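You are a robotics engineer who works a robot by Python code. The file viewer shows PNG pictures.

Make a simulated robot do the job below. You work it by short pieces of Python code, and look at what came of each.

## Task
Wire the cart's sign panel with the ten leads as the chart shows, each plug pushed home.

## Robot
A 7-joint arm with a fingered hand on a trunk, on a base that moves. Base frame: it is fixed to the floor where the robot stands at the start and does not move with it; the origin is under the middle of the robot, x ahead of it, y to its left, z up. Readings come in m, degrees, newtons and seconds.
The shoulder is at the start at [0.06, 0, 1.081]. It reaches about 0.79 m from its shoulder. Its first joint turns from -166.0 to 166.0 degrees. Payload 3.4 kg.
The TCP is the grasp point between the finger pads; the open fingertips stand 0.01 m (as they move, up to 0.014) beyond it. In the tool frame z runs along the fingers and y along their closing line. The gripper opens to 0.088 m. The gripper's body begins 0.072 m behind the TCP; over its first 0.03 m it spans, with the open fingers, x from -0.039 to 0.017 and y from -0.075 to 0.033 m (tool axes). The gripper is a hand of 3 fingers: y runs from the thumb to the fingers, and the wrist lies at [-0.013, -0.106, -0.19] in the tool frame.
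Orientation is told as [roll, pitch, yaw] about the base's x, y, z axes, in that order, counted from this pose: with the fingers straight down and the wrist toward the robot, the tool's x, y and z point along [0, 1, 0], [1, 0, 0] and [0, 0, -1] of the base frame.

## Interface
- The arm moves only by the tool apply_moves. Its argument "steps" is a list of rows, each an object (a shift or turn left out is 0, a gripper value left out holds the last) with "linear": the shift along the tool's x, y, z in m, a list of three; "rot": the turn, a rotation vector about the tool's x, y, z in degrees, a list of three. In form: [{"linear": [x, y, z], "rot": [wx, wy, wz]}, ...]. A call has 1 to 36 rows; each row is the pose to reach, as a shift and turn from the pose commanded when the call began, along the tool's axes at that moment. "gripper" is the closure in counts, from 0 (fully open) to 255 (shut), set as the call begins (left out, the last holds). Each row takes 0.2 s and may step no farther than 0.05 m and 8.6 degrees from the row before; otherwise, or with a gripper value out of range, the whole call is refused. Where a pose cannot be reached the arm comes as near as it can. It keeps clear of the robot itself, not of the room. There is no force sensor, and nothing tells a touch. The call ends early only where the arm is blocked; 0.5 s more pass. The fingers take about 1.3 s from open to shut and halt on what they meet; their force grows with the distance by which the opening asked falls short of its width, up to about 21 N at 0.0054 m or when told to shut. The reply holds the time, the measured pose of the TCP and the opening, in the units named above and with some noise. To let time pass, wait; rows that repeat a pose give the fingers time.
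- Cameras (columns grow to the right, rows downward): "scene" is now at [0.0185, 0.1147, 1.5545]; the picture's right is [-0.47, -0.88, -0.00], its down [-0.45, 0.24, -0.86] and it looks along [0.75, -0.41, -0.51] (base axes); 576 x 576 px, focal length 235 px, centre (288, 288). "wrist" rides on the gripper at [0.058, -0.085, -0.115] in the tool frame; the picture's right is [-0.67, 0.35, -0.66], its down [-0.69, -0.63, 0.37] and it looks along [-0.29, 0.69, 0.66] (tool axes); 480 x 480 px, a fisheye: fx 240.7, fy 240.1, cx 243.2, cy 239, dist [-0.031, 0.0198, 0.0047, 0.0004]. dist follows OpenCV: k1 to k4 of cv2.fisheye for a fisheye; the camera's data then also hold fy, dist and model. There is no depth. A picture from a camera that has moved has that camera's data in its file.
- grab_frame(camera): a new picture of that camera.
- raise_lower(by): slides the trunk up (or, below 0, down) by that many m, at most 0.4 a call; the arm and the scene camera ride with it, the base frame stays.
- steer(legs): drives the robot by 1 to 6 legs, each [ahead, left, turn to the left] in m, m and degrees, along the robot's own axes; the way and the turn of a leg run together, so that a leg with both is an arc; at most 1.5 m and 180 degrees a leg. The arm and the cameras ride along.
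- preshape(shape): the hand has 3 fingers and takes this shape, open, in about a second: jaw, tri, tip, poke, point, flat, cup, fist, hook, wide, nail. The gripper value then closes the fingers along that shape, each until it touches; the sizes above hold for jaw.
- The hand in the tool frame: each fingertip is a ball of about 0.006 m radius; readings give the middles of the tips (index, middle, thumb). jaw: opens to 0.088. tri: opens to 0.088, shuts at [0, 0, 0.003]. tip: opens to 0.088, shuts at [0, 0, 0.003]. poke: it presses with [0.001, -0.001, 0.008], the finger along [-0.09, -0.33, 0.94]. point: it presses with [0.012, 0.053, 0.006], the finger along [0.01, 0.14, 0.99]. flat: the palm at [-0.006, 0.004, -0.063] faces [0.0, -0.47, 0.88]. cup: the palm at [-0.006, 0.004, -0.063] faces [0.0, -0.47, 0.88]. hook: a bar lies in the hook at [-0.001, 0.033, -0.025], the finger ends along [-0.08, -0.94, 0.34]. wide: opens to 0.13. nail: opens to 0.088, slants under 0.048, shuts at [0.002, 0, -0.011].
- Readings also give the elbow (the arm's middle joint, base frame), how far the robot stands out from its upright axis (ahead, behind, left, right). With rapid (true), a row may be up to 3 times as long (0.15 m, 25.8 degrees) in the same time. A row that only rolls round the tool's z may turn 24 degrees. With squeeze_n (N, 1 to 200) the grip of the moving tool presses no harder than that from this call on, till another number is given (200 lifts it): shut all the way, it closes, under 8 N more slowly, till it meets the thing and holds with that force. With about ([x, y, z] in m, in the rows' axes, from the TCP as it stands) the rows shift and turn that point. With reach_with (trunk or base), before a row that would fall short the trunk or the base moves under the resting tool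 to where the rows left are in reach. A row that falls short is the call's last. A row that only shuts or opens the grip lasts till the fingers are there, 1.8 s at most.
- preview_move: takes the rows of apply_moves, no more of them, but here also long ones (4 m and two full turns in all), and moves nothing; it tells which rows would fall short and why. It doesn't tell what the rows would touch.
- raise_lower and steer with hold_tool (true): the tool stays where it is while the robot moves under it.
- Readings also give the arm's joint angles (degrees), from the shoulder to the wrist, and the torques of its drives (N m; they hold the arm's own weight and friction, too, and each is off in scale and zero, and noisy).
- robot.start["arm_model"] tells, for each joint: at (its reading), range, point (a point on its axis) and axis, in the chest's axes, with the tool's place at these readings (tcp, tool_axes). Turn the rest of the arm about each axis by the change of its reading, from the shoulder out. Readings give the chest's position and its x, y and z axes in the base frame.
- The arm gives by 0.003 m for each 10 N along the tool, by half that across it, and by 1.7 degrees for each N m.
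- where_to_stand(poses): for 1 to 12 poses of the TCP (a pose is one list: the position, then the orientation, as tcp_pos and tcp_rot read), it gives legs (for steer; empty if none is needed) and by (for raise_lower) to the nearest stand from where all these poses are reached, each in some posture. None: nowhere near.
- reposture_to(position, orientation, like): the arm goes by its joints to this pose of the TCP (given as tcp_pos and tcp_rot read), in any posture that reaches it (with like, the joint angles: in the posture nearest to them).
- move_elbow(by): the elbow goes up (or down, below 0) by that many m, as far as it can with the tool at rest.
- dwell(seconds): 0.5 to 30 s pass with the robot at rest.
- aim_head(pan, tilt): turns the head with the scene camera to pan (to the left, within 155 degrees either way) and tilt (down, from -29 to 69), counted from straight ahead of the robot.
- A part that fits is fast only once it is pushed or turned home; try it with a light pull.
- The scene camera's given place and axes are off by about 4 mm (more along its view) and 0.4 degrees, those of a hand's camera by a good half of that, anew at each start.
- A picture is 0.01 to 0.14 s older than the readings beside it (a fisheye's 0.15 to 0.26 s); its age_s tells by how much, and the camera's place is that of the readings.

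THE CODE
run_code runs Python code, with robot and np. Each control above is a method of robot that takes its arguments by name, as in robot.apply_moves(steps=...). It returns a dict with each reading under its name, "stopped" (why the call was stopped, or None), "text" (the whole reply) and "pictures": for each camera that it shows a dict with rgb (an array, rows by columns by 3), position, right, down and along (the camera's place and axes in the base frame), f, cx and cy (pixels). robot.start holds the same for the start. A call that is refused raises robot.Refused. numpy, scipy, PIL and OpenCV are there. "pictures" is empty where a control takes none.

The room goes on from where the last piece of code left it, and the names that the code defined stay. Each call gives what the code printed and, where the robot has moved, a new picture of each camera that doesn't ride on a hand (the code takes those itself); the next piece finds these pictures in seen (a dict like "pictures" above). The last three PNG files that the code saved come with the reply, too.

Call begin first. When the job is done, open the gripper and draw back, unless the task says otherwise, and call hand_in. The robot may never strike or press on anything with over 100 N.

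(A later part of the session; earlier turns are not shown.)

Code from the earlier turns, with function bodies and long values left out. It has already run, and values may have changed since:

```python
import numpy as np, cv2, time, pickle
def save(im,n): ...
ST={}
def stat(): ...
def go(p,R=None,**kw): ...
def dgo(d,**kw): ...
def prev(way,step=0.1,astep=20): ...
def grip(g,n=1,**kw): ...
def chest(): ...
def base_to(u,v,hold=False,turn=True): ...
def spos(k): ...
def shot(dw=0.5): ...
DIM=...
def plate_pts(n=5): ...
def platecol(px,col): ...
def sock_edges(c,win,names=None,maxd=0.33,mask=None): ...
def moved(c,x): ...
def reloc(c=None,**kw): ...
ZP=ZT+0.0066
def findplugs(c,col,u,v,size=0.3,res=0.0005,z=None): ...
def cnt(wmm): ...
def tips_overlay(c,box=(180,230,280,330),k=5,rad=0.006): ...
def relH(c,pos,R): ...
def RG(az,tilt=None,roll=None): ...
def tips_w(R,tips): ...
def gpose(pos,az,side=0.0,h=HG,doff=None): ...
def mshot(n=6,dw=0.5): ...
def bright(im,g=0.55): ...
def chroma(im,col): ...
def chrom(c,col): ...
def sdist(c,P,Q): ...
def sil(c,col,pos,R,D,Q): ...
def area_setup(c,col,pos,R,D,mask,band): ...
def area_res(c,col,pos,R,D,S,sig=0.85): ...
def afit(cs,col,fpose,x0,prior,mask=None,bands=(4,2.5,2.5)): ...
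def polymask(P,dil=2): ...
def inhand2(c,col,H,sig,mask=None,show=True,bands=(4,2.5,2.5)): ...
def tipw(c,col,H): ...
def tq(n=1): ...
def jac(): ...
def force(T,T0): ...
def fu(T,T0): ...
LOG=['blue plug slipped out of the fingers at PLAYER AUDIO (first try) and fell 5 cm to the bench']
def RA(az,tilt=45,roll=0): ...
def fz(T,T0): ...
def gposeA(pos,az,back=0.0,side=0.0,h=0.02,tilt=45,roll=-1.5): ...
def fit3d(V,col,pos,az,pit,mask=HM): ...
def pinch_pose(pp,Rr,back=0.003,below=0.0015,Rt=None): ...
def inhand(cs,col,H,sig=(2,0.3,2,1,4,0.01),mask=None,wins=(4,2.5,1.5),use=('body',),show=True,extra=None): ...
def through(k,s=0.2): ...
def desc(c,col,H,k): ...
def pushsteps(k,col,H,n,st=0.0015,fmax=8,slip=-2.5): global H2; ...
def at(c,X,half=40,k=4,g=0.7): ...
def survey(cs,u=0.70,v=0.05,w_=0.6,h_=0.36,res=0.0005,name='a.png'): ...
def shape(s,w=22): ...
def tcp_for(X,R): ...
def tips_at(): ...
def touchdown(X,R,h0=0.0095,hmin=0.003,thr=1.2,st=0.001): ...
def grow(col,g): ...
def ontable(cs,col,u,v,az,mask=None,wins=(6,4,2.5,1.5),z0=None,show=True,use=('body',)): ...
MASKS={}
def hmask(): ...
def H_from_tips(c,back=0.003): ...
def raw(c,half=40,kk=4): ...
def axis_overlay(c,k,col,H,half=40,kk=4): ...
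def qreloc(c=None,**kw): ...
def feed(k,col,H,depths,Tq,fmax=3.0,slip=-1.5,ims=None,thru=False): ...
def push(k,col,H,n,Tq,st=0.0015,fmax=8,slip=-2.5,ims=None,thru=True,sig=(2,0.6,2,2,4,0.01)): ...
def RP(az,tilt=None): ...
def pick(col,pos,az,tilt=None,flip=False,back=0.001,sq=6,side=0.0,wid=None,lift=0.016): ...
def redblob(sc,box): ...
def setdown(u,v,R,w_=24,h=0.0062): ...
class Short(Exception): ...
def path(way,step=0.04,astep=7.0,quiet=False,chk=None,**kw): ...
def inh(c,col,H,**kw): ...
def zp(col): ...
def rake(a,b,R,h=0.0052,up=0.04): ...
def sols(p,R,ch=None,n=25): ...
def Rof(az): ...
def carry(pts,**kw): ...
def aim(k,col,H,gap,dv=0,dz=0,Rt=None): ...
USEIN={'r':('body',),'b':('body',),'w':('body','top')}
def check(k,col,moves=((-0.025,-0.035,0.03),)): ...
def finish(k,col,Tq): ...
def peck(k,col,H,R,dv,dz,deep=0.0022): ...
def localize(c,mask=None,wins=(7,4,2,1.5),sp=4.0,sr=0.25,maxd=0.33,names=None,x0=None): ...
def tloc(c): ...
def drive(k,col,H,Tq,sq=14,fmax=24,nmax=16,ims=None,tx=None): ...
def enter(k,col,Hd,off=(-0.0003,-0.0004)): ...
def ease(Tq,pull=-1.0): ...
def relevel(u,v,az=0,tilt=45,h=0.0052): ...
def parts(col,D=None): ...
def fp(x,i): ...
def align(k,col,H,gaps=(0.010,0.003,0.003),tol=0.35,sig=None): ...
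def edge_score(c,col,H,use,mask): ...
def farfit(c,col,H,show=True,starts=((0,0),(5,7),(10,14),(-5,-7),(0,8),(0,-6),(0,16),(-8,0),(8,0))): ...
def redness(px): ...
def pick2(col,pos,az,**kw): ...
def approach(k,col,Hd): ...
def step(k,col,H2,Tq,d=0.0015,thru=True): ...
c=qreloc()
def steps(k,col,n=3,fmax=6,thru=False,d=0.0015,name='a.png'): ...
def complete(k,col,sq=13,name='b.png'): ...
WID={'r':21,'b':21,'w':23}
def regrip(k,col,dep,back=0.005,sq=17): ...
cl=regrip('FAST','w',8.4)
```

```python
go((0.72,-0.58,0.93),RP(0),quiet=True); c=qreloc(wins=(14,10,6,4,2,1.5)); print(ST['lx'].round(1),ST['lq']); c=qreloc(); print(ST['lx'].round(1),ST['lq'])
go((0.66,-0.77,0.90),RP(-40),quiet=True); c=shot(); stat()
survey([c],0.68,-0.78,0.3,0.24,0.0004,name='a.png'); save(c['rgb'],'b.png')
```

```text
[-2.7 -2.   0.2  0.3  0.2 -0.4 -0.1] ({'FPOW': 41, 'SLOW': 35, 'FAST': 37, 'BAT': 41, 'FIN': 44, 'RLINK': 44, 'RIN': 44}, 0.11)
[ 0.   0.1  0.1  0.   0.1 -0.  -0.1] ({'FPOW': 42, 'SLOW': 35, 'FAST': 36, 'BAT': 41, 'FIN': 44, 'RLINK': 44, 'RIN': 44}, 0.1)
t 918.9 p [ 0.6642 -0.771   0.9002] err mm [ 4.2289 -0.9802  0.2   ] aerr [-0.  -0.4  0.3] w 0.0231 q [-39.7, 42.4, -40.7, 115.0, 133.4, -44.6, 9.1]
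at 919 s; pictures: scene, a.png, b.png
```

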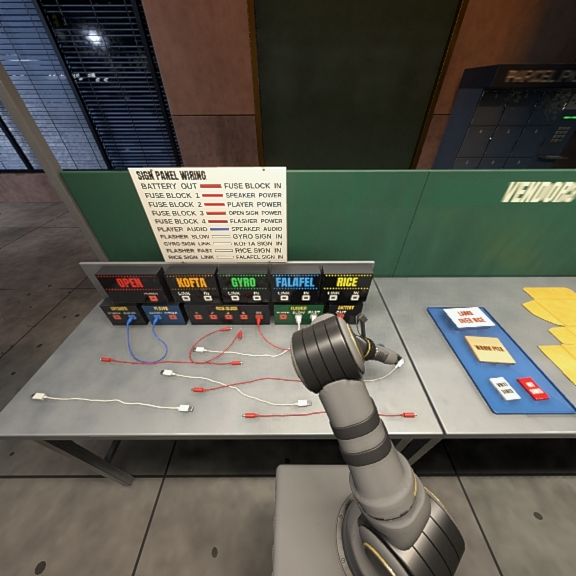

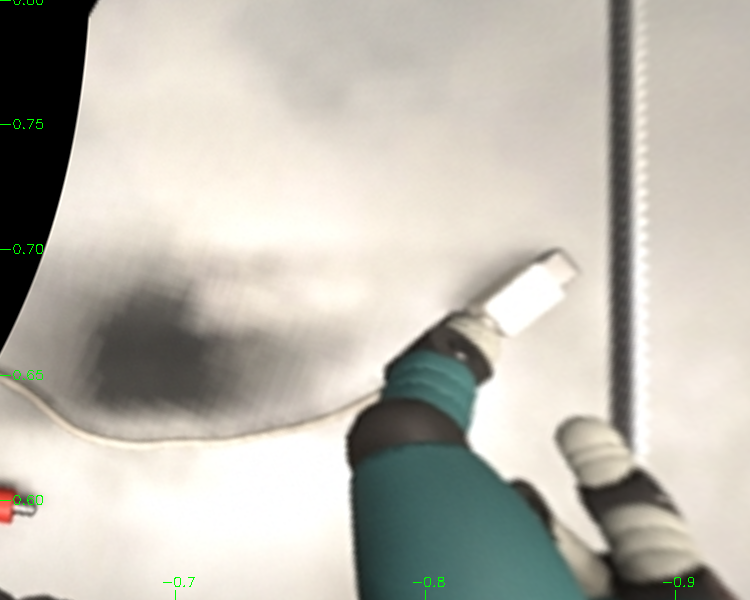

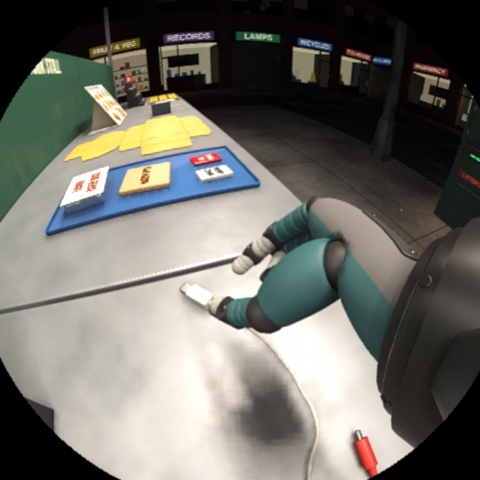

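```python
r_=ontable(c,'w',0.681,-0.838,-52,z0=zp('w'),mask=MASKS[('tip','open')]); print(r_)
Hd=pick2('w',r_[0],r_[1],tilt=45,back=0.003,sq=7,wid=23)
```

```text
plug [ 0.68   -0.8359  0.8078] az -51.8 g 0.34 (100, 0.14)
(array([ 0.68  , -0.8359,  0.8078]), np.float64(-51.7615342542787))
weak localisation None none
plug [ 0.681  -0.834   0.8078] az -53.7 g 0.46 (82, 0.19)
plug [ 0.6803 -0.8347  0.8078] az -52.6 g 0.23 (115, 0.27)
down F 3.2 held w 0.0103 0.0111 [[-0.0002, 0.0135, 0.0042], [0.001, -0.0124, 0.0025]]
far [ 0.  -0.  -0.4] [(13912, 1.6, 0.3), (13911, 1.4, -0.0), (13886, 1.6, 0.2), (13853, 1.7, 0.5)] (121, 0.17)
at 928 s; pictures: scene, a.png
```

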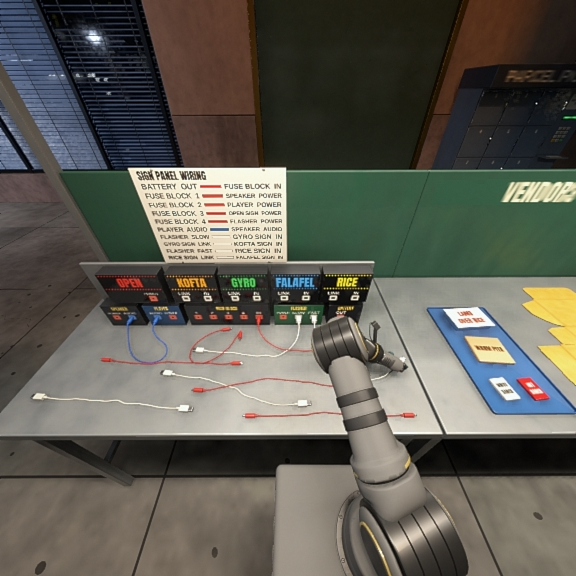

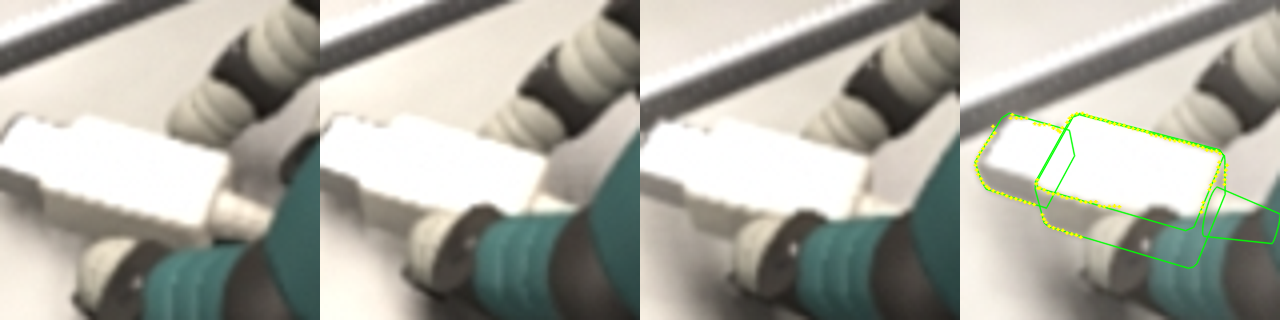

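```python
grip(255,squeeze_n=10)
carry([((0.685,-0.81,0.845),-42),((0.705,-0.76,0.895),-18),((0.735,-0.705,0.945),0),((0.74,-0.698,0.9515),0)],quiet=True)
c=qreloc(wins=(10,6,4,2,1.5)); print(ST['lx'].round(1),ST['lq'][1],c['r']['fingertips'][::2])
H=farfit(c,'w',Hd,starts=((0,0),(0,8),(0,16),(0,25))); print(desc(c,'w',H,'RIN'))
save(np.hstack([c['rgb'],np.vstack([ST['ov'],np.zeros((160,320,3),np.uint8)])]),'a.png')
```

```text
[ 0.7  1.9  1.5  0.   0.3  0.1 -0.1] 0.1 [[-0.0002, 0.0135, 0.0042], [0.0023, -0.0123, 0.0027]]
far [0.6 0.  0.8] [(16775, -3.8, 3.9), (16773, -3.9, 3.9), (16753, -3.8, 3.9), (16737, -3.8, 3.9)] (136, 0.16)
tip [-93.35   0.01   3.14] az -1.9 pit 4.1
at 932 s; pictures: scene, a.png
```

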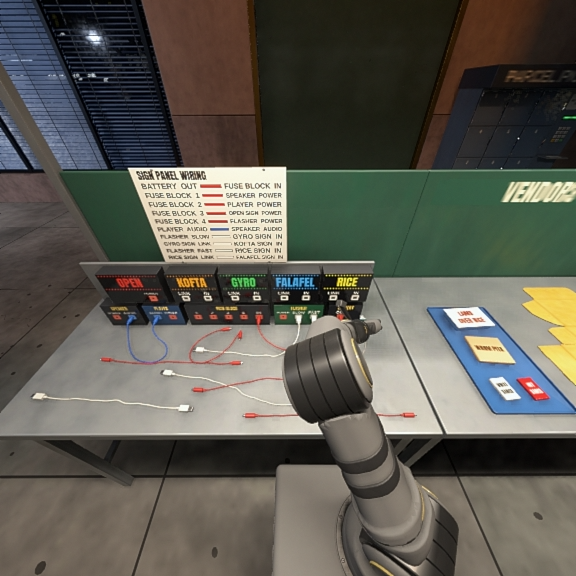

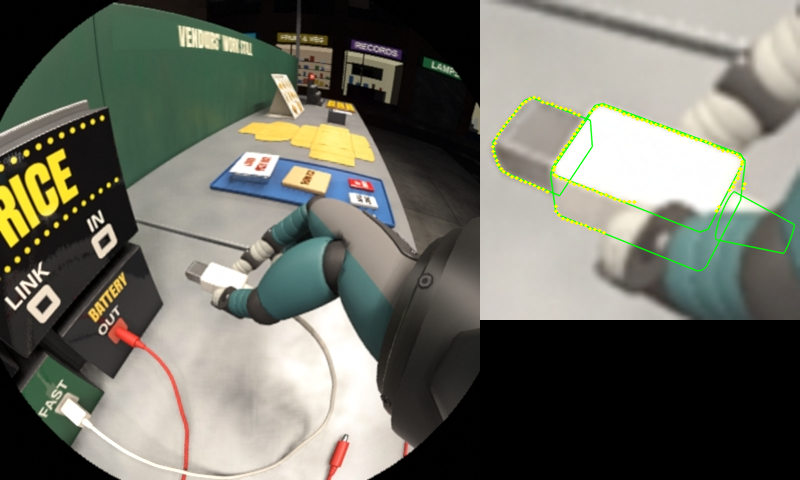

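```python
def enter2(k,col,Hd,off=(-0.0003,-0.0004),n=3):
    ok=enter(k,col,Hd,off); ds=steps(k,col,n=n,name=None)
    save(np.hstack([ST['eim'][:,:320],ST['eim'][:,640:],ST['sim'][:,-320:]]),'a.png'); return ds
print(enter2('RIN','w',H))
```

```text
[-0.  -0.1  0.  -0.   0.  -0.  -0.1] 0.1 [[-0.0002, 0.0135, 0.0042], [0.0007, -0.0124, 0.0022]]
far [-0.4  0.3  0.1] [(16753, 1.6, -0.0), (16714, 1.8, 0.2), (16695, 1.7, 0.2), (16664, 1.7, 0.2)] (137, 0.16)
tip [-93.79   0.9    3.18] az -0.4 pit 4.0
align 0.01 tip [-9.52 -0.55  0.43] az 0.7 pit 0.8 [ 0.3  0.  -0.4  0.7  0.8  1.8] (131, 0.17)
align 0.003 tip [-3.17 -0.17  0.01] az 0.3 pit 0.5 [ 0.3  0.  -0.4  0.2  0.5  1.3] (132, 0.18)
peck -0.3 -0.4 F 0.7 [ 1.7 -0.8 -0.5] tip [2.25 0.13 0.31] az 2.5 pit 2.6 [ 0.1 -0.   0.1  2.2  2.1] w 0.0124
enter F 1.4 tip [2.78 0.72 0.97] az 2.7 pit 2.5 [ 0.  -0.   0.   2.5  1.9] give [-0.9 -0.1  0.4]
step F 2.2 tip [3.41 0.24 0.24] az 2.6 pit 1.9 slip -0.5 give [-1.2 -0.5  0.2] 0.0108
step F 3.5 tip [4.04 0.09 0.14] az 1.3 pit 0.0 slip -1.0 give [-1.6 -0.   0.6] 0.0109
[np.float64(3.412433538224846), np.float64(4.04395453521289)]
at 943 s; pictures: scene, a.png
```

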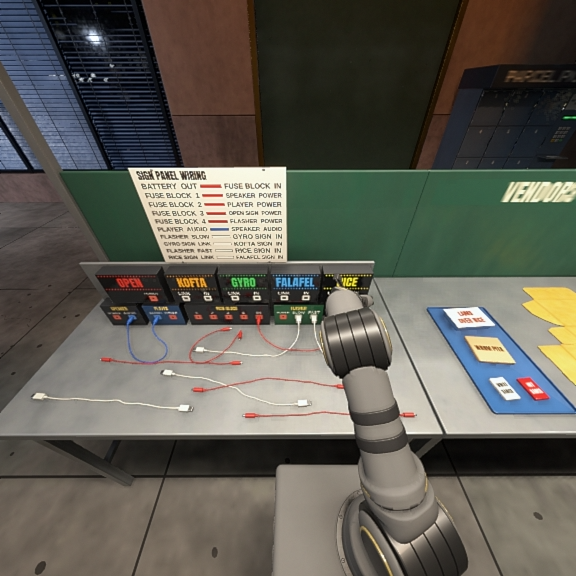

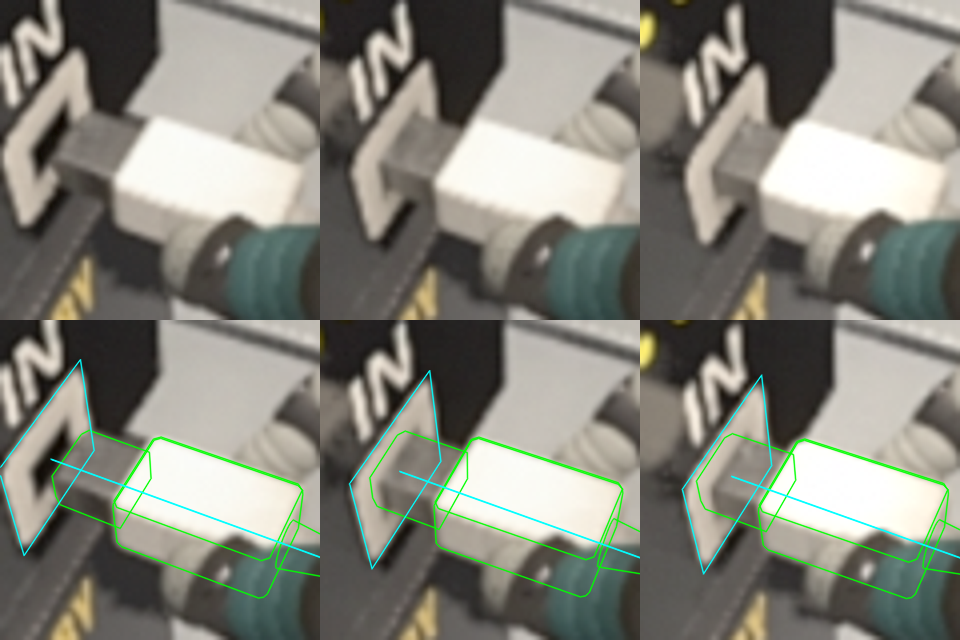

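```python
complete('RIN','w',sq=17)
```

```text
drive start tip [5.82 0.1  0.09] az 0.9 pit 1.1 w 0.0099
depth,F,slip,give [(6.6, 3.8, -0.2, -1.7), (7.6, 7.2, -0.3, -2.5), (8.0, 7.2, -0.8, -3.6), (8.5, 8.7, -1.5, -4.5), (9.0, 13.1, -1.8, -5.6), (12.9, 10.6, -1.2, -4.3), (13.0, 11.9, -1.3, -5.4)] tip [12.98  0.31  0.09] az 2.4 pit 0.2
step F 13.8 tip [13.82  1.17  1.56] az 5.7 pit 6.7 slip -0.9 give [-6.2 -0.3  0.1] 0.0111
ease [13.5, 10.1, 8.7, 5.6, 4.6, 1.8, 1.1, 0.2, -1.7]
CHECK RIN front beyond face mm 0.17 az 0.2 pit 2.3 g 0.23 (134, 0.14)
at 962 s; pictures: scene, b.png
```

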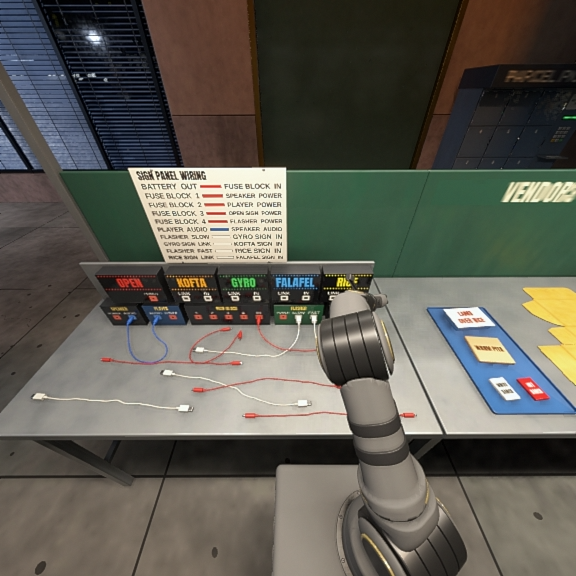

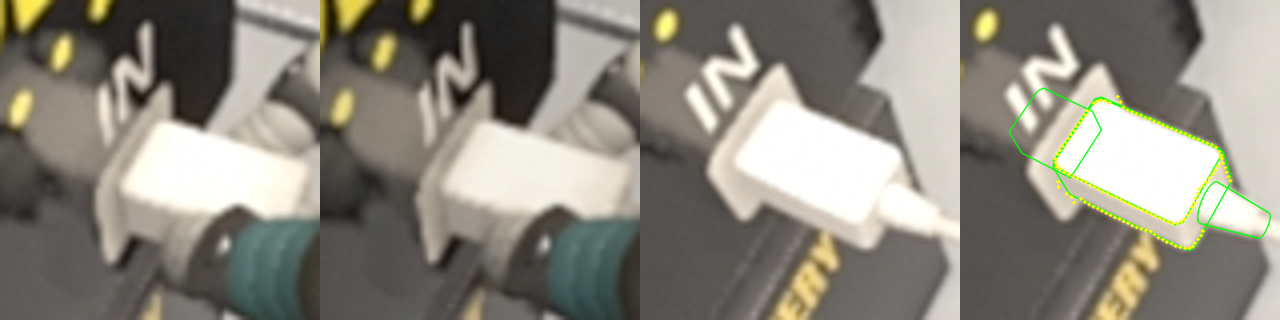

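```python
go((0.72,-0.68,1.02),RP(0),quiet=True)
go((0.64,-0.55,1.0),RP(0),quiet=True)
base_to(0.2,-0.50)
go((0.66,-0.50,0.97),RP(0),quiet=True); c=qreloc(wins=(14,10,6,4,2,1.5)); print(ST['lx'].round(1),ST['lq']); c=qreloc()
go((0.60,-0.56,0.93),RP(-50),quiet=True); c=shot(); stat()
survey([c],0.64,-0.58,0.4,0.3,0.0005,name='a.png'); save(c['rgb'],'b.png')
print(findplugs(c,'r',0.6,-0.62,0.15))
```

```text
base [ 0.1996 -0.4997 -0.3   ]
[-1.9 -0.6 -0.4  0.2  0.1 -0.1 -0. ] ({'FLINK': 44, 'FIN': 44}, 0.09)
t 972.6 p [ 0.6012 -0.5603  0.9303] err mm [ 1.2268 -0.2641  0.3   ] aerr [-0.3  0.2  0. ] w 0.0228 q [-52.8, 33.2, -36.6, 117.8, 145.3, -66.5, 14.7]
[]
at 973 s; pictures: scene, a.png, b.png
```

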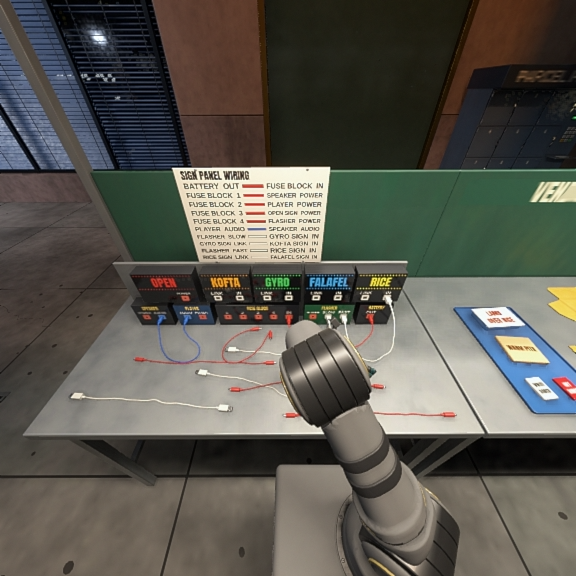

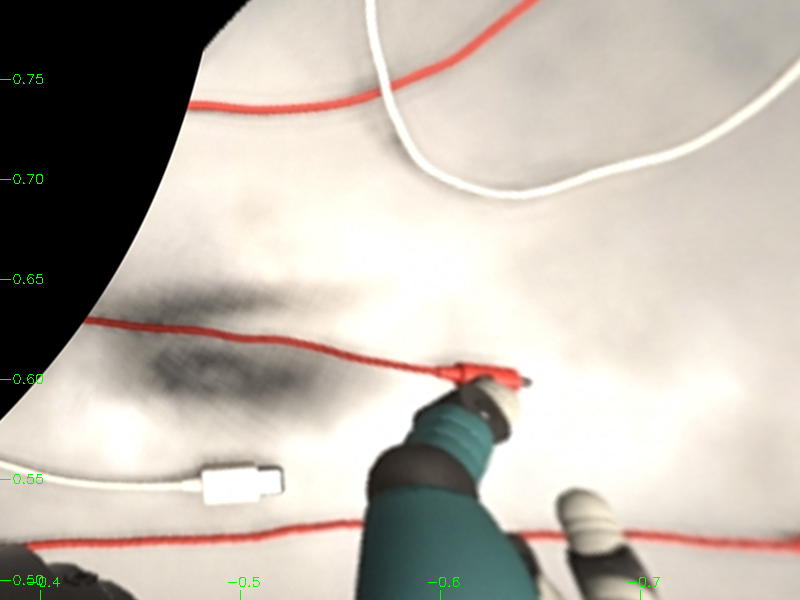

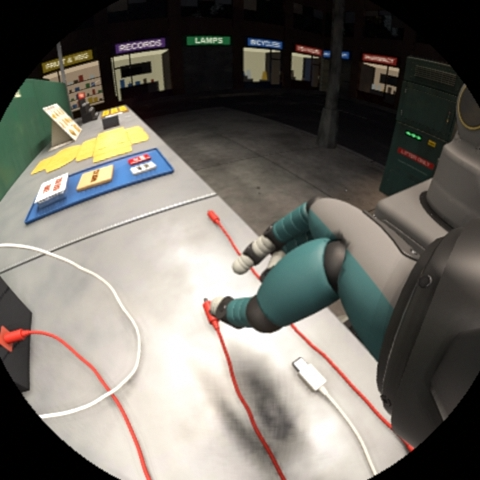

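```python
R=RP(-96)
way=[(tcp_for((0.602,-0.62,0.86),R),R),(tcp_for((0.602,-0.62,ZP),R),R),(tcp_for((0.65,-0.56,0.85),RP(-50)),RP(-50)),(tcp_for((0.78,-0.433,0.85),RP(0)),RP(0))]
print(prev(way))
```

```text
every row is in reach
fingertips at the last pose, as now bent (base frame): [[0.583, -0.689, 0.85], [0.556, -0.655, 0.874], [0.594, -0.655, 0.849]]
at 973 s; pictures: scene
```

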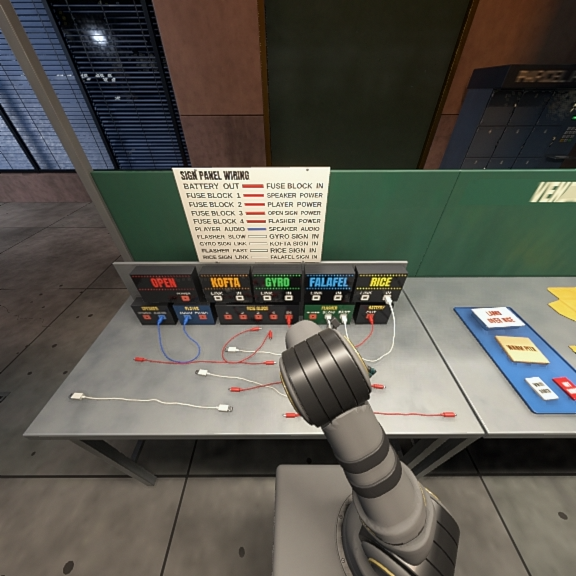

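```python
go(tcp_for((0.602,-0.60,0.88),RP(-96)),RP(-96),quiet=True); stat()
Hd=pick2('r',np.array([0.602,-0.624,ZP]),-96,tilt=45,back=0.003,sq=7); stat()
```

```text
t 974.6 p [ 0.6043 -0.5989  0.8814] err mm [ 2.5168 -1.2774  0.0439] aerr [-0.3 -0.2  0.4] w 0.0228 q [-14.4, 53.8, -14.2, 83.1, 161.6, -92.6, 29.1]
weak localisation None none
plug [ 0.6029 -0.6222  0.8086] az -97.7 g -0.01 (39, 0.11)
plug [ 0.6033 -0.622   0.8086] az -97.0 g -0.07 (70, 0.15)
down F 2.8 held w 0.007 0.0052 [[0.0007, 0.0085, 0.0041], [0.0017, -0.0123, 0.0021]]
far [ 0.7  0.5 -1. ] [(8533, 2.9, 0.5), (8129, 1.7, -1.4), (7605, -2.0, -6.1), (7589, -1.5, -5.5)] (75, 0.09)
t 983.0 p [ 0.6048 -0.6165  0.8257] err mm [1.3033 0.1261 1.8439] aerr [-0.3 -0.2 -0. ] w 0.0052 q [1.6, 63.0, 4.6, 77.3, 148.4, -92.6, 38.9]
at 983 s; pictures: scene, a.png
```

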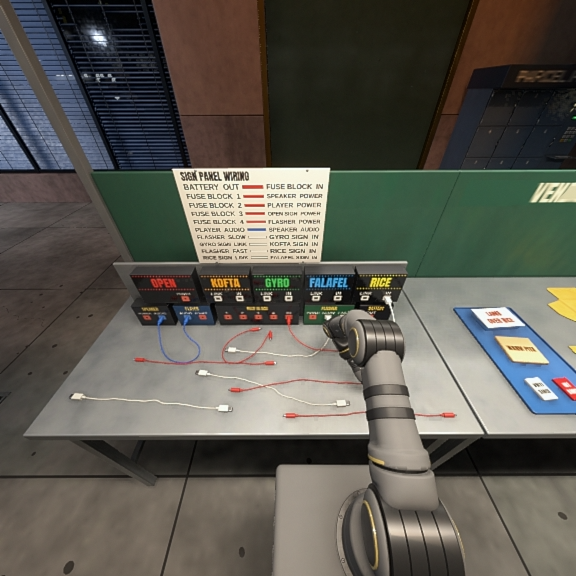

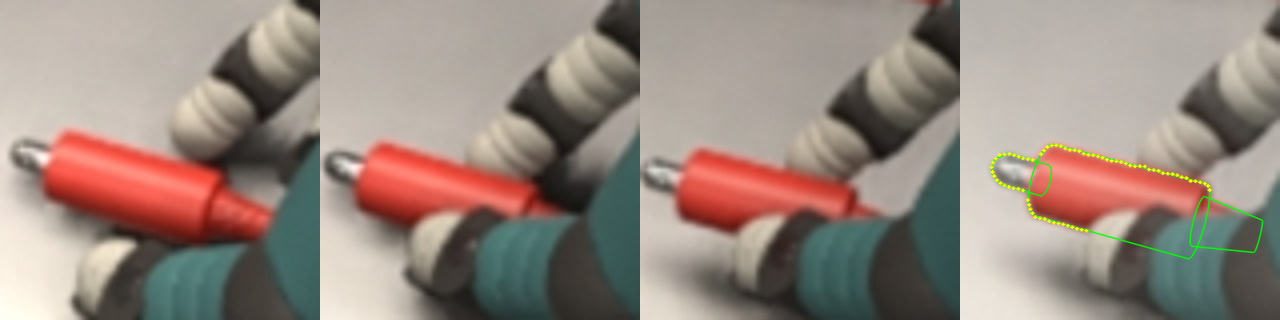

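```python
carry([((0.62,-0.60,0.85),-80),((0.67,-0.54,0.865),-45),((0.72,-0.47,0.87),-12),((0.76,-0.436,0.865),0),((0.783,-0.433,0.8525),0)],quiet=True); stat()
print(enter2('FPOW','r',Hd)); save(ST['far'],'b.png')
```

```text
t 988.3 p [ 0.7817 -0.4325  0.8544] err mm [1.0425 0.9917 0.5439] aerr [-0.5 -0.3  0. ] w 0.006 q [-17.9, 50.0, 8.5, 97.3, 90.8, -58.2, 17.7]
[ 0.7  0.8  0.9 -0.2  0.2 -0.3 -0.1] 0.12 [[0.0021, 0.0078, 0.0039], [0.0022, -0.0128, 0.0031]]
far [0.5 0.3 0.6] [(8248, -3.8, 1.2), (8224, -3.5, 1.7), (8214, -3.6, 1.5), (7311, -7.5, -4.2)] (75, 0.15)
tip [-52.94   2.43   2.06] az -1.3 pit 1.5
align 0.01 tip [-9.65 -0.15 -0.79] az 0.1 pit -1.5 [-0.2  0.  -0.3  0.  -1.5  0. ] (57, 0.14)
align 0.003 tip [-3.1   0.46  0.74] az 0.1 pit 0.2 [-0.2 -0.  -0.2  0.   0.2 -0. ] (57, 0.1)
align 0.003 tip [-3.1   0.22  0.55] az 0.0 pit 0.2 [-0.2 -0.  -0.2 -0.   0.1 -0. ] (57, 0.13)
peck -0.3 -0.4 F 1.6 [0.7 0.6 0.8] tip [ 1.01 -0.12  0.85] az -0.2 pit 3.4 [-0.4 -0.   0.4 -0.   3.2] w 0.0053
enter F 3.2 tip [ 1.63 -0.28  0.67] az 0.1 pit 0.4 [-1.1 -0.   0.5 -0.   0.3] give [-0.9  0.   0.5]
step F 4.2 tip [ 2.03 -0.64  1.2 ] az 0.1 pit 0.3 slip -1.6 give [-1.6 -0.3  0.3] 0.0057
step F 5.8 tip [ 3.14 -0.22  1.71] az -0.1 pit 1.5 slip -1.7 give [-1.8  0.2  0.2] 0.0045
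step F 6.6 tip [ 2.92 -0.58  1.32] az 0.0 pit 1.0 slip -2.6 give [-2.7 -0.2  0.2] 0.0045
[np.float64(2.026556995633366), np.float64(3.1353864213763405), np.float64(2.9196858382879443)]
at 1001 s; pictures: scene, a.png, b.png
```

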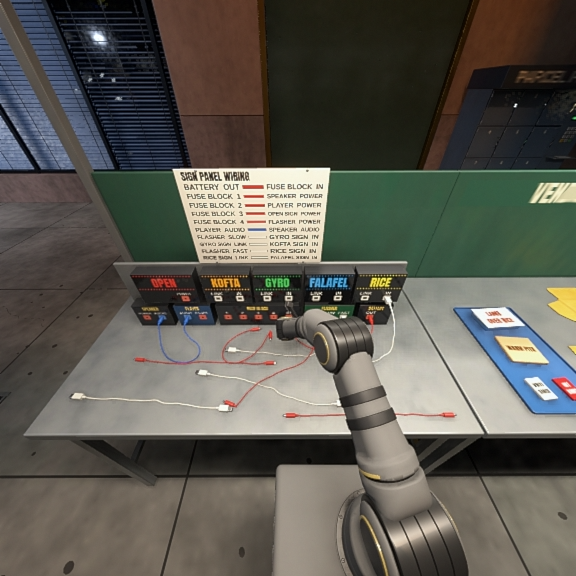

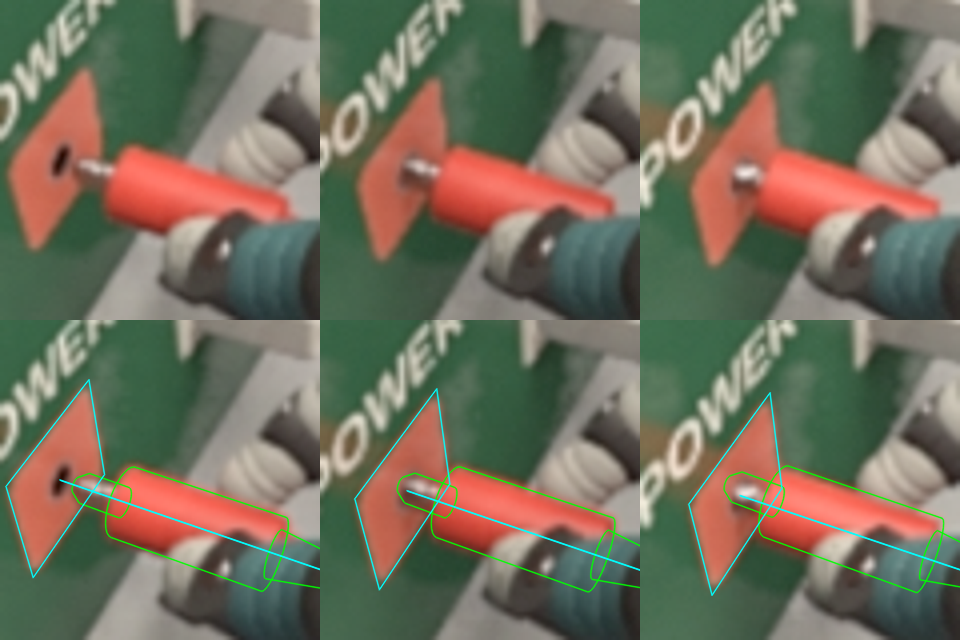

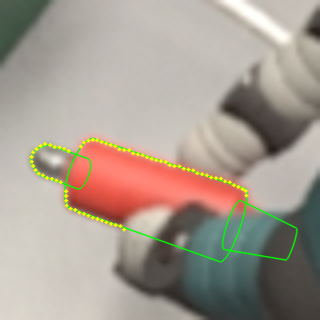

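```python
complete('FPOW','r',sq=15)
```

```text
drive start tip [ 5.36 -0.04  0.23] az 0.0 pit 2.8 w 0.0034
depth,F,slip,give [(6.5, 0.8, 0.2, -1.3), (8.3, 1.0, 0.1, -1.5), (8.9, 1.6, 0.3, -2.3), (14.2, 1.1, 3.9, -1.6), (13.9, 2.2, 3.2, -2.3), (12.4, 2.7, 1.4, -2.9), (13.7, 2.6, -0.5, -0.6)] tip [13.69 -0.59  3.43] az -2.4 pit 15.0
NOT DONE
at 1011 s; pictures: scene, b.png
```

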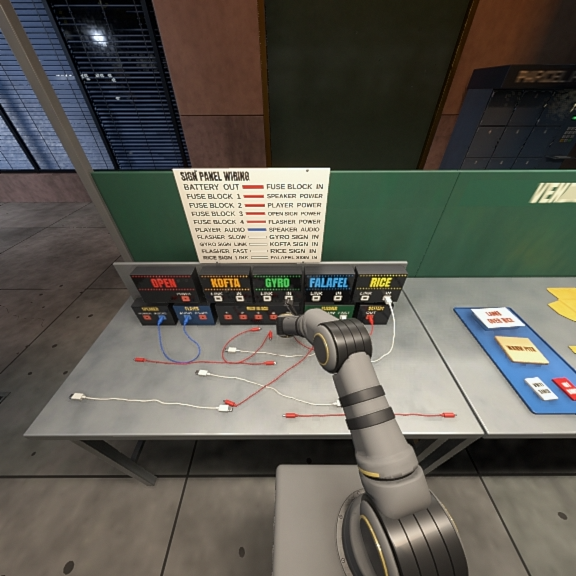

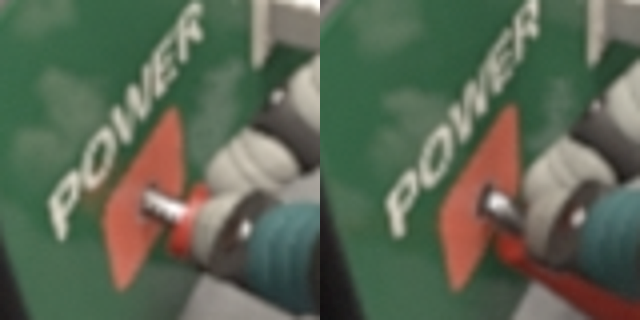

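```python
c=shot(); stat(); print(c['r']['fingertips'])
save(np.hstack([c['rgb'],np.vstack([raw(c),np.zeros((160,320,3),np.uint8)])]),'a.png')
```

```text
t 1013.5 p [ 0.8528 -0.4361  0.8525] err mm [ 0.0894 -0.0027 -0.6759] aerr [-0.2 -0.3  0.5] w 0.0 q [-14.2, 59.7, 9.3, 76.8, 94.5, -55.6, 2.2]
[[0.0021, 0.0021, 0.0032], [-0.0076, -0.0025, -0.0478], [-0.0018, -0.004, 0.002]]
at 1014 s; pictures: scene, a.png
```

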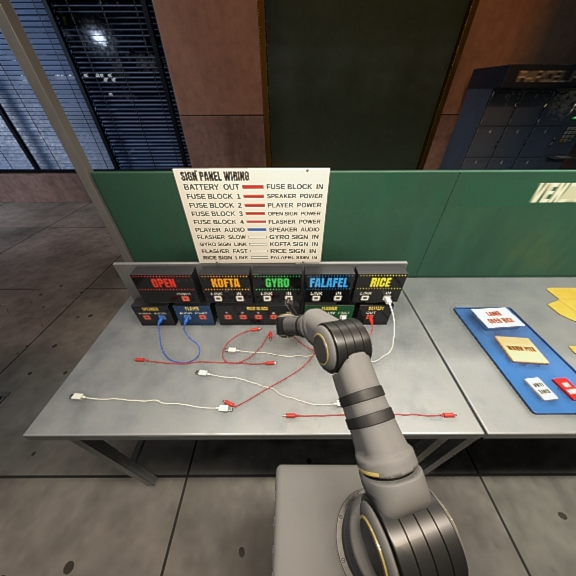

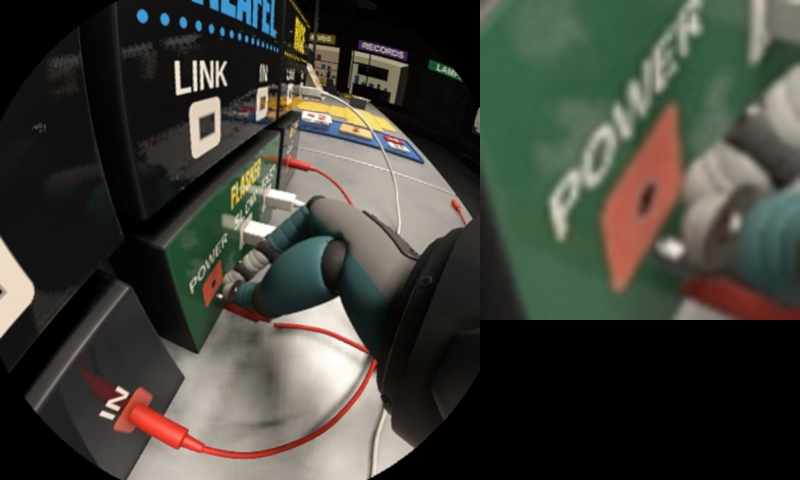

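```python
LOG.append('red plug (red4) was squeezed out of the pinch at FLASHER POWER and fell 4 cm to the bench')
dgo([-0.02,0,0.012],quiet=True,step=0.01); grip(cnt(21))
go((0.775,-0.45,0.89),RP(0),quiet=True,step=0.02); c=qreloc()
survey([c],0.78,-0.43,0.3,0.2,0.0003,name='a.png'); save(c['rgb'],'b.png')
print(findplugs(c,'r',0.83,-0.44,0.1))
```

```text
[]
at 1018 s; pictures: scene, a.png, b.png
```

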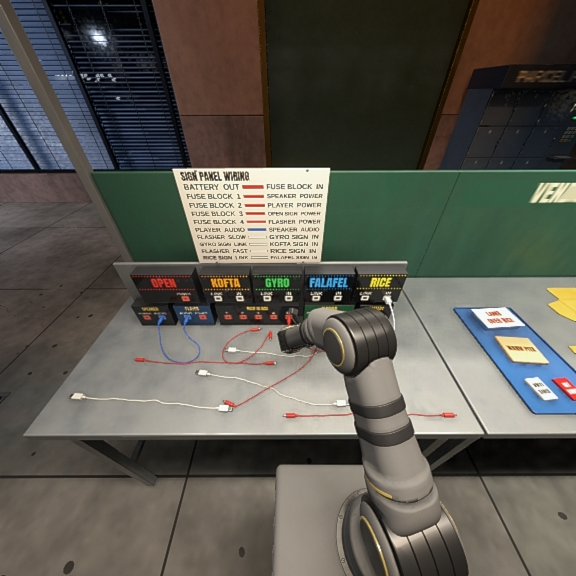

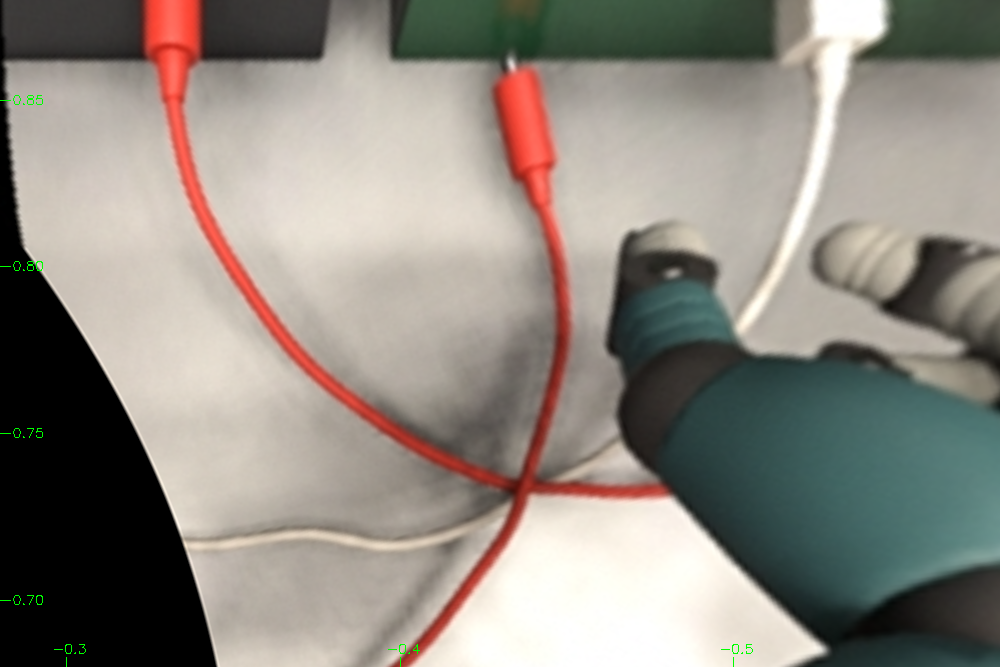

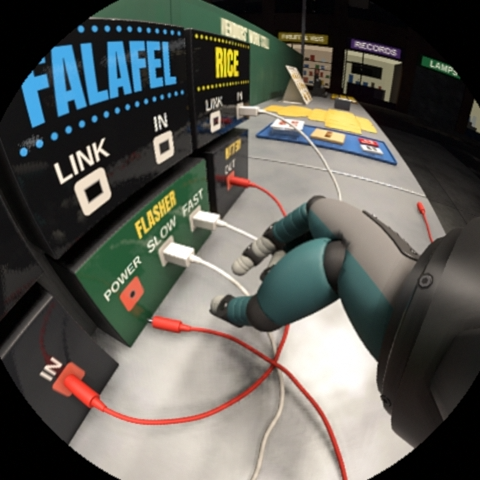

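```python
HP=0.0037
r_=ontable(c,'r',0.843,-0.437,10,z0=zp('r'),mask=MASKS[('tip','open')],use=('body',)); print(r_)
Hd=pick2('r',r_[0],r_[1],tilt=45,back=0.003,sq=7); stat()
```

```text
plug [ 0.8419 -0.4372  0.8086] az 12.8 g 0.04 (51, 0.11)
(array([ 0.8419, -0.4372,  0.8086]), np.float64(12.779019704798499))
plug [ 0.8419 -0.4371  0.8086] az 12.9 g -0.03 (48, 0.11)
plug [ 0.8408 -0.4365  0.8086] az 12.6 g -0.03 (65, 0.15)
down F 3.2 held w 0.01 0.0093 [[0.0005, 0.0101, 0.0023], [0.0006, -0.0112, 0.002]]
far [ 1.1  0.  -1.2] [(5308, -5.9, -8.1), (5232, -5.8, -7.7), (5229, -6.1, -8.1), (5229, -6.1, -8.1)] (60, 0.14)
t 1026.0 p [ 0.8363 -0.44    0.8218] err mm [ 0.5617 -1.9466 -1.2561] aerr [-0.  -0.4  0.6] w 0.0093 q [-14.0, 57.4, 5.1, 90.0, 75.4, -45.4, 17.9]
at 1026 s; pictures: scene, a.png
```

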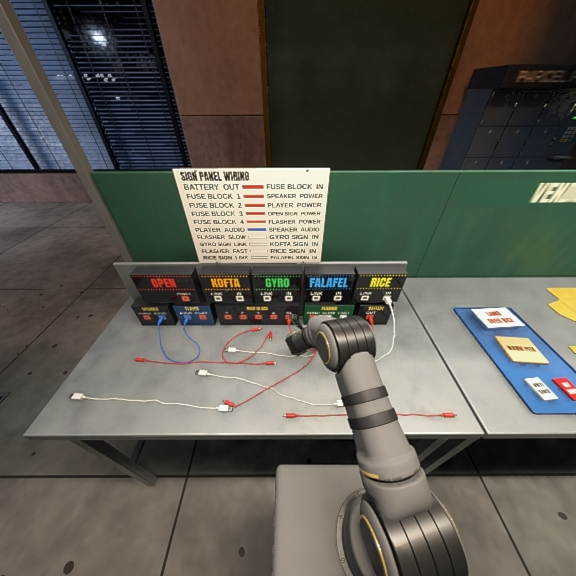

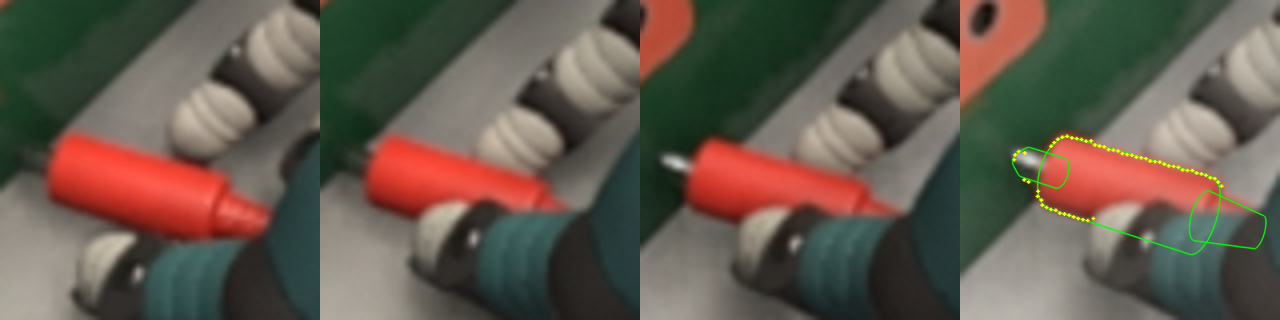

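```python
def nominal(back=0.003,tilt=45):
    t=np.array(ST['r']['fingertips']); C=(t[0]+t[2])/2; Rt=RP(0,tilt).T
    return (C+Rt[:,0]*back,Rt)
carry([((0.81,-0.436,0.835),6),((0.783,-0.433,0.8525),0)],quiet=True)
print(enter2('FPOW','r',nominal(),n=2)); save(ST['far'],'b.png'); print(ST['r']['fingertips'])
```

```text
[ 0.  -0.7  0.2  0.1 -0.1  0.1 -0.1] 0.13 [[0.0004, 0.0111, 0.0039], [0.0016, -0.0104, 0.003]]
far [-0.1  0.2  0.1] [(8193, -1.2, 0.8), (8157, -1.1, 0.9), (8155, -1.1, 1.0), (7247, -6.4, -6.3)] (74, 0.16)
tip [-54.81  -1.04   1.54] az -1.1 pit 0.9
align 0.01 tip [-9.81  0.    1.23] az -0.3 pit 3.0 [-0.1 -0.   0.  -0.   2.9 -0. ] (55, 0.12)
align 0.003 tip [-3.3   0.08  0.18] az 0.2 pit 3.2 [-0.2 -0.   0.2 -0.   3.1 -0. ] (55, 0.13)
peck -0.3 -0.4 F 2.5 [ 3.  -0.4 -0.4] tip [ 1.13 -0.23  0.63] az 0.1 pit 5.7 [-0.9 -0.   0.  -0.   2.5] w 0.0091
enter F 2.4 tip [ 1.78 -0.03  1.93] az 0.1 pit 5.6 [-1.7 -0.   0.6 -0.   2.5] give [-0.2  0.3  0.8]
step F 4.3 tip [ 2.06 -0.26  1.51] az 0.2 pit 4.3 slip -2.4 give [-0.6  0.1  0.7] 0.01
step F 6.0 tip [ 3.38 -0.59 -0.04] az 0.1 pit 3.2 slip -2.5 give [-0.8 -0.3  0.8] 0.0103
[np.float64(2.059380460567861), np.float64(3.3823342127402567)]
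[[0.001, 0.0096, 0.0032], [-0.0074, -0.0013, -0.0491], [0.0009, -0.0099, 0.0018]]
at 1039 s; pictures: scene, a.png, b.png
```

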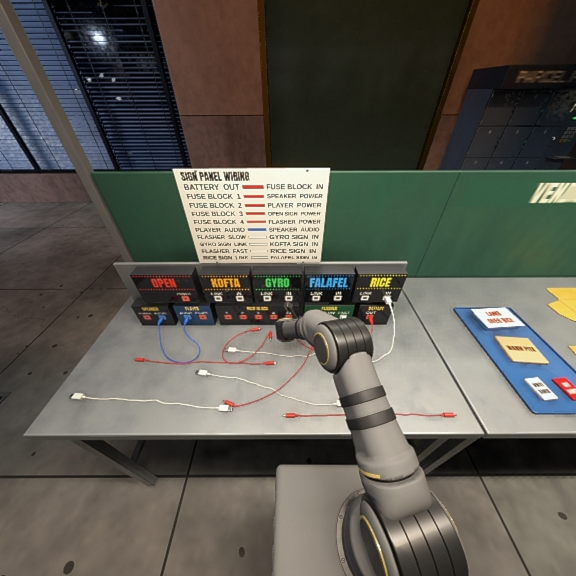

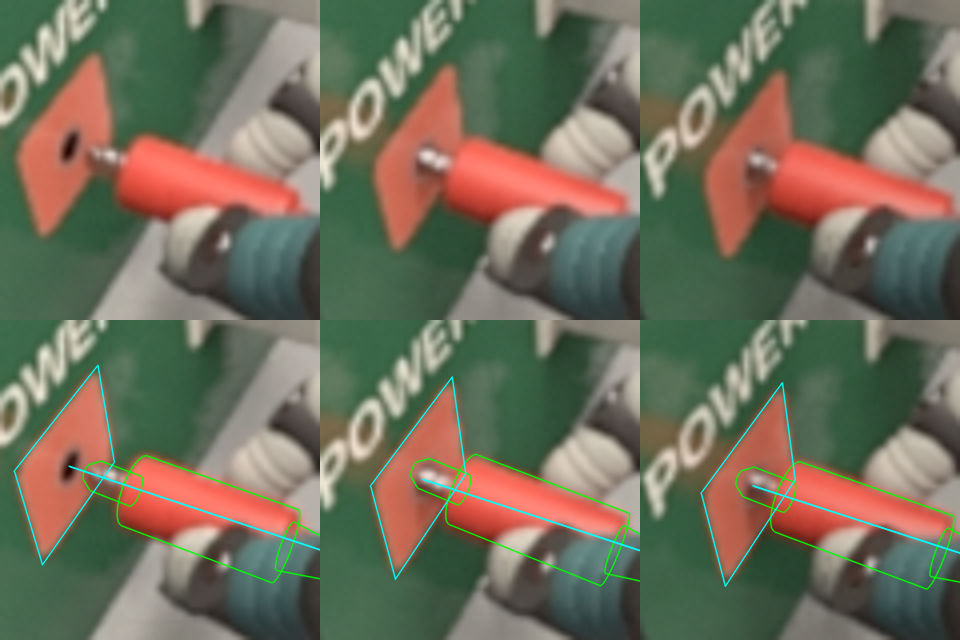

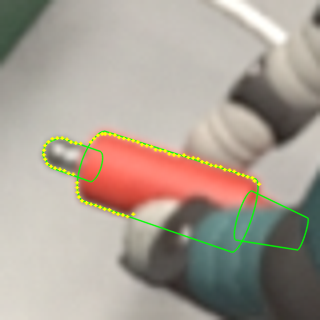

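```python
def wid(n=3):
    L=[]
    for i in range(n):
        r=robot.grab_frame(camera='scene'); L.append(r.get('gripper_width',ST['r']['gripper_width']))
    return np.mean(L)
def drive(k,col,H,Tq,sq=14,fmax=24,nmax=16,ims=None,tx=None,maxslip=5):
    ST['tx']=tx; w0=ST['r']['gripper_width']
    grip(255,squeeze_n=sq,n=2); c=shot(); cl=tloc(c)
    sg=(2,1,2,2,4,2 if col=='w' else 0.01)
    H=inh(cl,col,H,extra=through(k),sig=sg,use=USEIN[col],show=False); F0=fu(tq(),Tq); print('drive start F %.1f'%F0,desc(cl,col,H,k),'w',w0,c['r']['gripper_width'])
    pl=DIM[col]['pl']*1000; L=[]; dep=(tipw(cl,col,H)-spos(k))[0]*1000; H2=H; done=0; wmin=ST.get('wmin',0.0045 if col=='r' else 0.007)
    if ims is not None: ims.append(raw(cl))
    if c['r']['gripper_width']<wmin: print('PINCH COLLAPSING'); ST['dep']=dep; return cl,H,0
    for i in range(nmax):
        dgo([0.002 if dep<pl-3 else 0.0012,0,0],quiet=True); F=fu(tq(),Tq)
        c=shot(); cl=tloc(c); H2=inh(cl,col,H2,extra=through(k),sig=sg,use=USEIN[col],show=False)
        dep=(tipw(cl,col,H2)-spos(k))[0]*1000; slip=(H2[0]-H[0])@H[1][:,0]*1000; w_=c['r']['gripper_width']; L.append((round(dep,1),round(F,1),round(slip,1),round(ST['tx'][0],1),round(w_*1000,1)))
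        if ims is not None: ims.append(raw(cl))
        if pl-0.7<dep and len(L)>1 and L[-2][0]>pl-0.9 and F>8: done+=1
        if done>=1 or F>fmax or slip<-maxslip or w_<wmin or (i>=1 and F<2.5) or dep>pl+1.5: break
    ST['dep']=dep
    print('depth,F,slip,give,w',[tuple(map(float,l)) for l in L],desc(cl,col,H2,k)); return cl,H2,done
complete('FPOW','r',sq=12.5)
```

```text
drive start F 7.3 tip [ 3.57 -1.02  0.13] az -0.5 pit 2.5 w 0.0103 0.008
depth,F,slip,give,w [(4.9, 10.0, 0.4, -2.2, 8.2), (5.5, 10.9, -0.1, -3.0, 8.3), (5.9, 12.5, -0.5, -4.3, 8.7), (7.5, 13.5, -1.0, -4.2, 8.9), (9.9, 10.4, -0.8, -3.2, 8.9), (9.7, 10.7, -1.5, -3.8, 9.0)] tip [ 9.74 -1.44  0.13] az -1.7 pit 0.8
step F 10.8 tip [ 9.51 -1.1   0.01] az -1.1 pit 0.0 slip -4.7 give [-4.1 -0.1  2.3] 0.009
ease [8.1, 4.8, 1.9, 1.3, 1.1, -0.9, -1.2]
CHECK FPOW front beyond face mm -0.24 az -1.7 pit -1.6 g -0.02 (71, 0.23)
at 1056 s; pictures: scene, b.png
```

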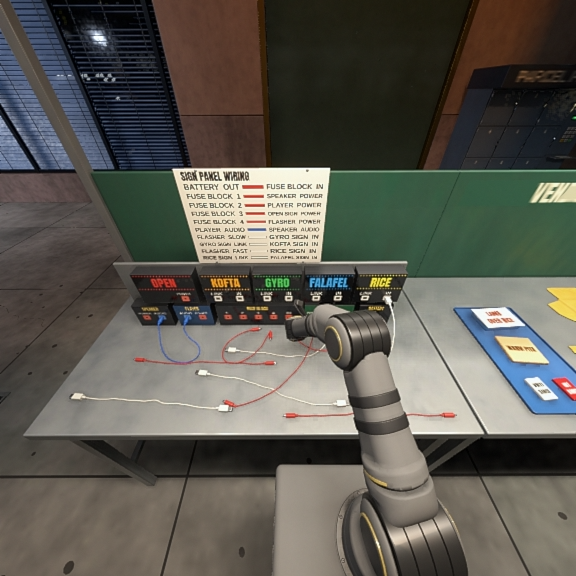

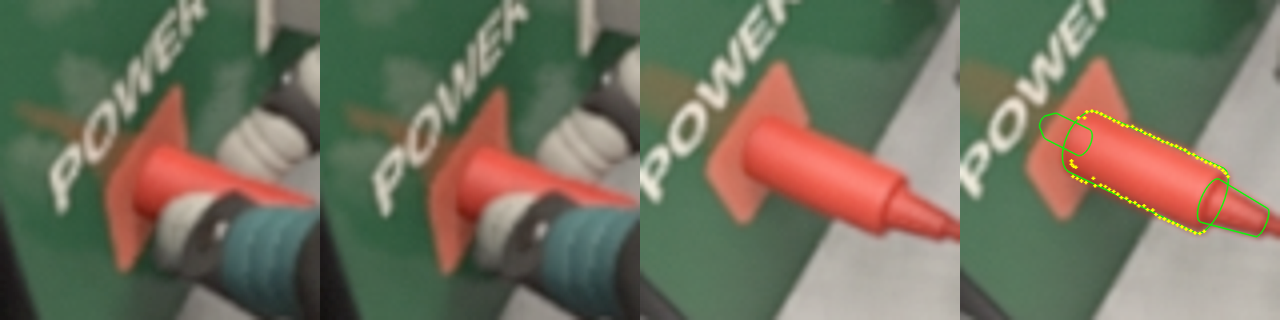

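```python
go((0.72,-0.42,0.97),RP(0),quiet=True)
base_to(0.2,-0.28)
go((0.70,-0.22,0.97),RP(0),quiet=True); c0=qreloc(wins=(14,10,6,4,2,1.5)); print(ST['lx'].round(1),ST['lq']); c0=qreloc()
go((0.55,-0.22,0.93),RP(60),quiet=True); c=qreloc(); stat()
survey([c],0.60,-0.2,0.4,0.3,0.0005,name='a.png'); survey([c0],0.70,-0.2,0.4,0.33,0.0005,name='b.png')
```

```text
base [ 0.199  -0.2771 -0.3   ]
[-0.7  0.8  0.4  0.1  0.4 -0.3 -0.1] ({'FB1': 44, 'FB2': 44, 'FB3': 44, 'KIN': 44, 'GLINK': 44, 'GIN': 44}, 0.12)
Traceback (most recent call last):
  File "code137", line 4, in <module>
    go((0.55,-0.22,0.93),RP(60),quiet=True); c=qreloc(); stat()
    ~~^^^^^^^^^^^^^^^^^^^^^^^^^^^^^^^^^^^^^
Short: would fall short: row 1, 2 (row 1: joint 4 at its end (1 is at the shoulder); short by 0.02 m and 8.0 degrees; the last pose is in reach with the trunk moved by -0.25 m; with reach_with the robot looks for a place from which the rows are in reach)
fingertips at the last pose, as now bent (base frame): [[0.455, -0.406, 0.926], [0.415, -0.414, 0.951], [0.433, -0.382, 0.926]]
at 1061 s; pictures: scene
```

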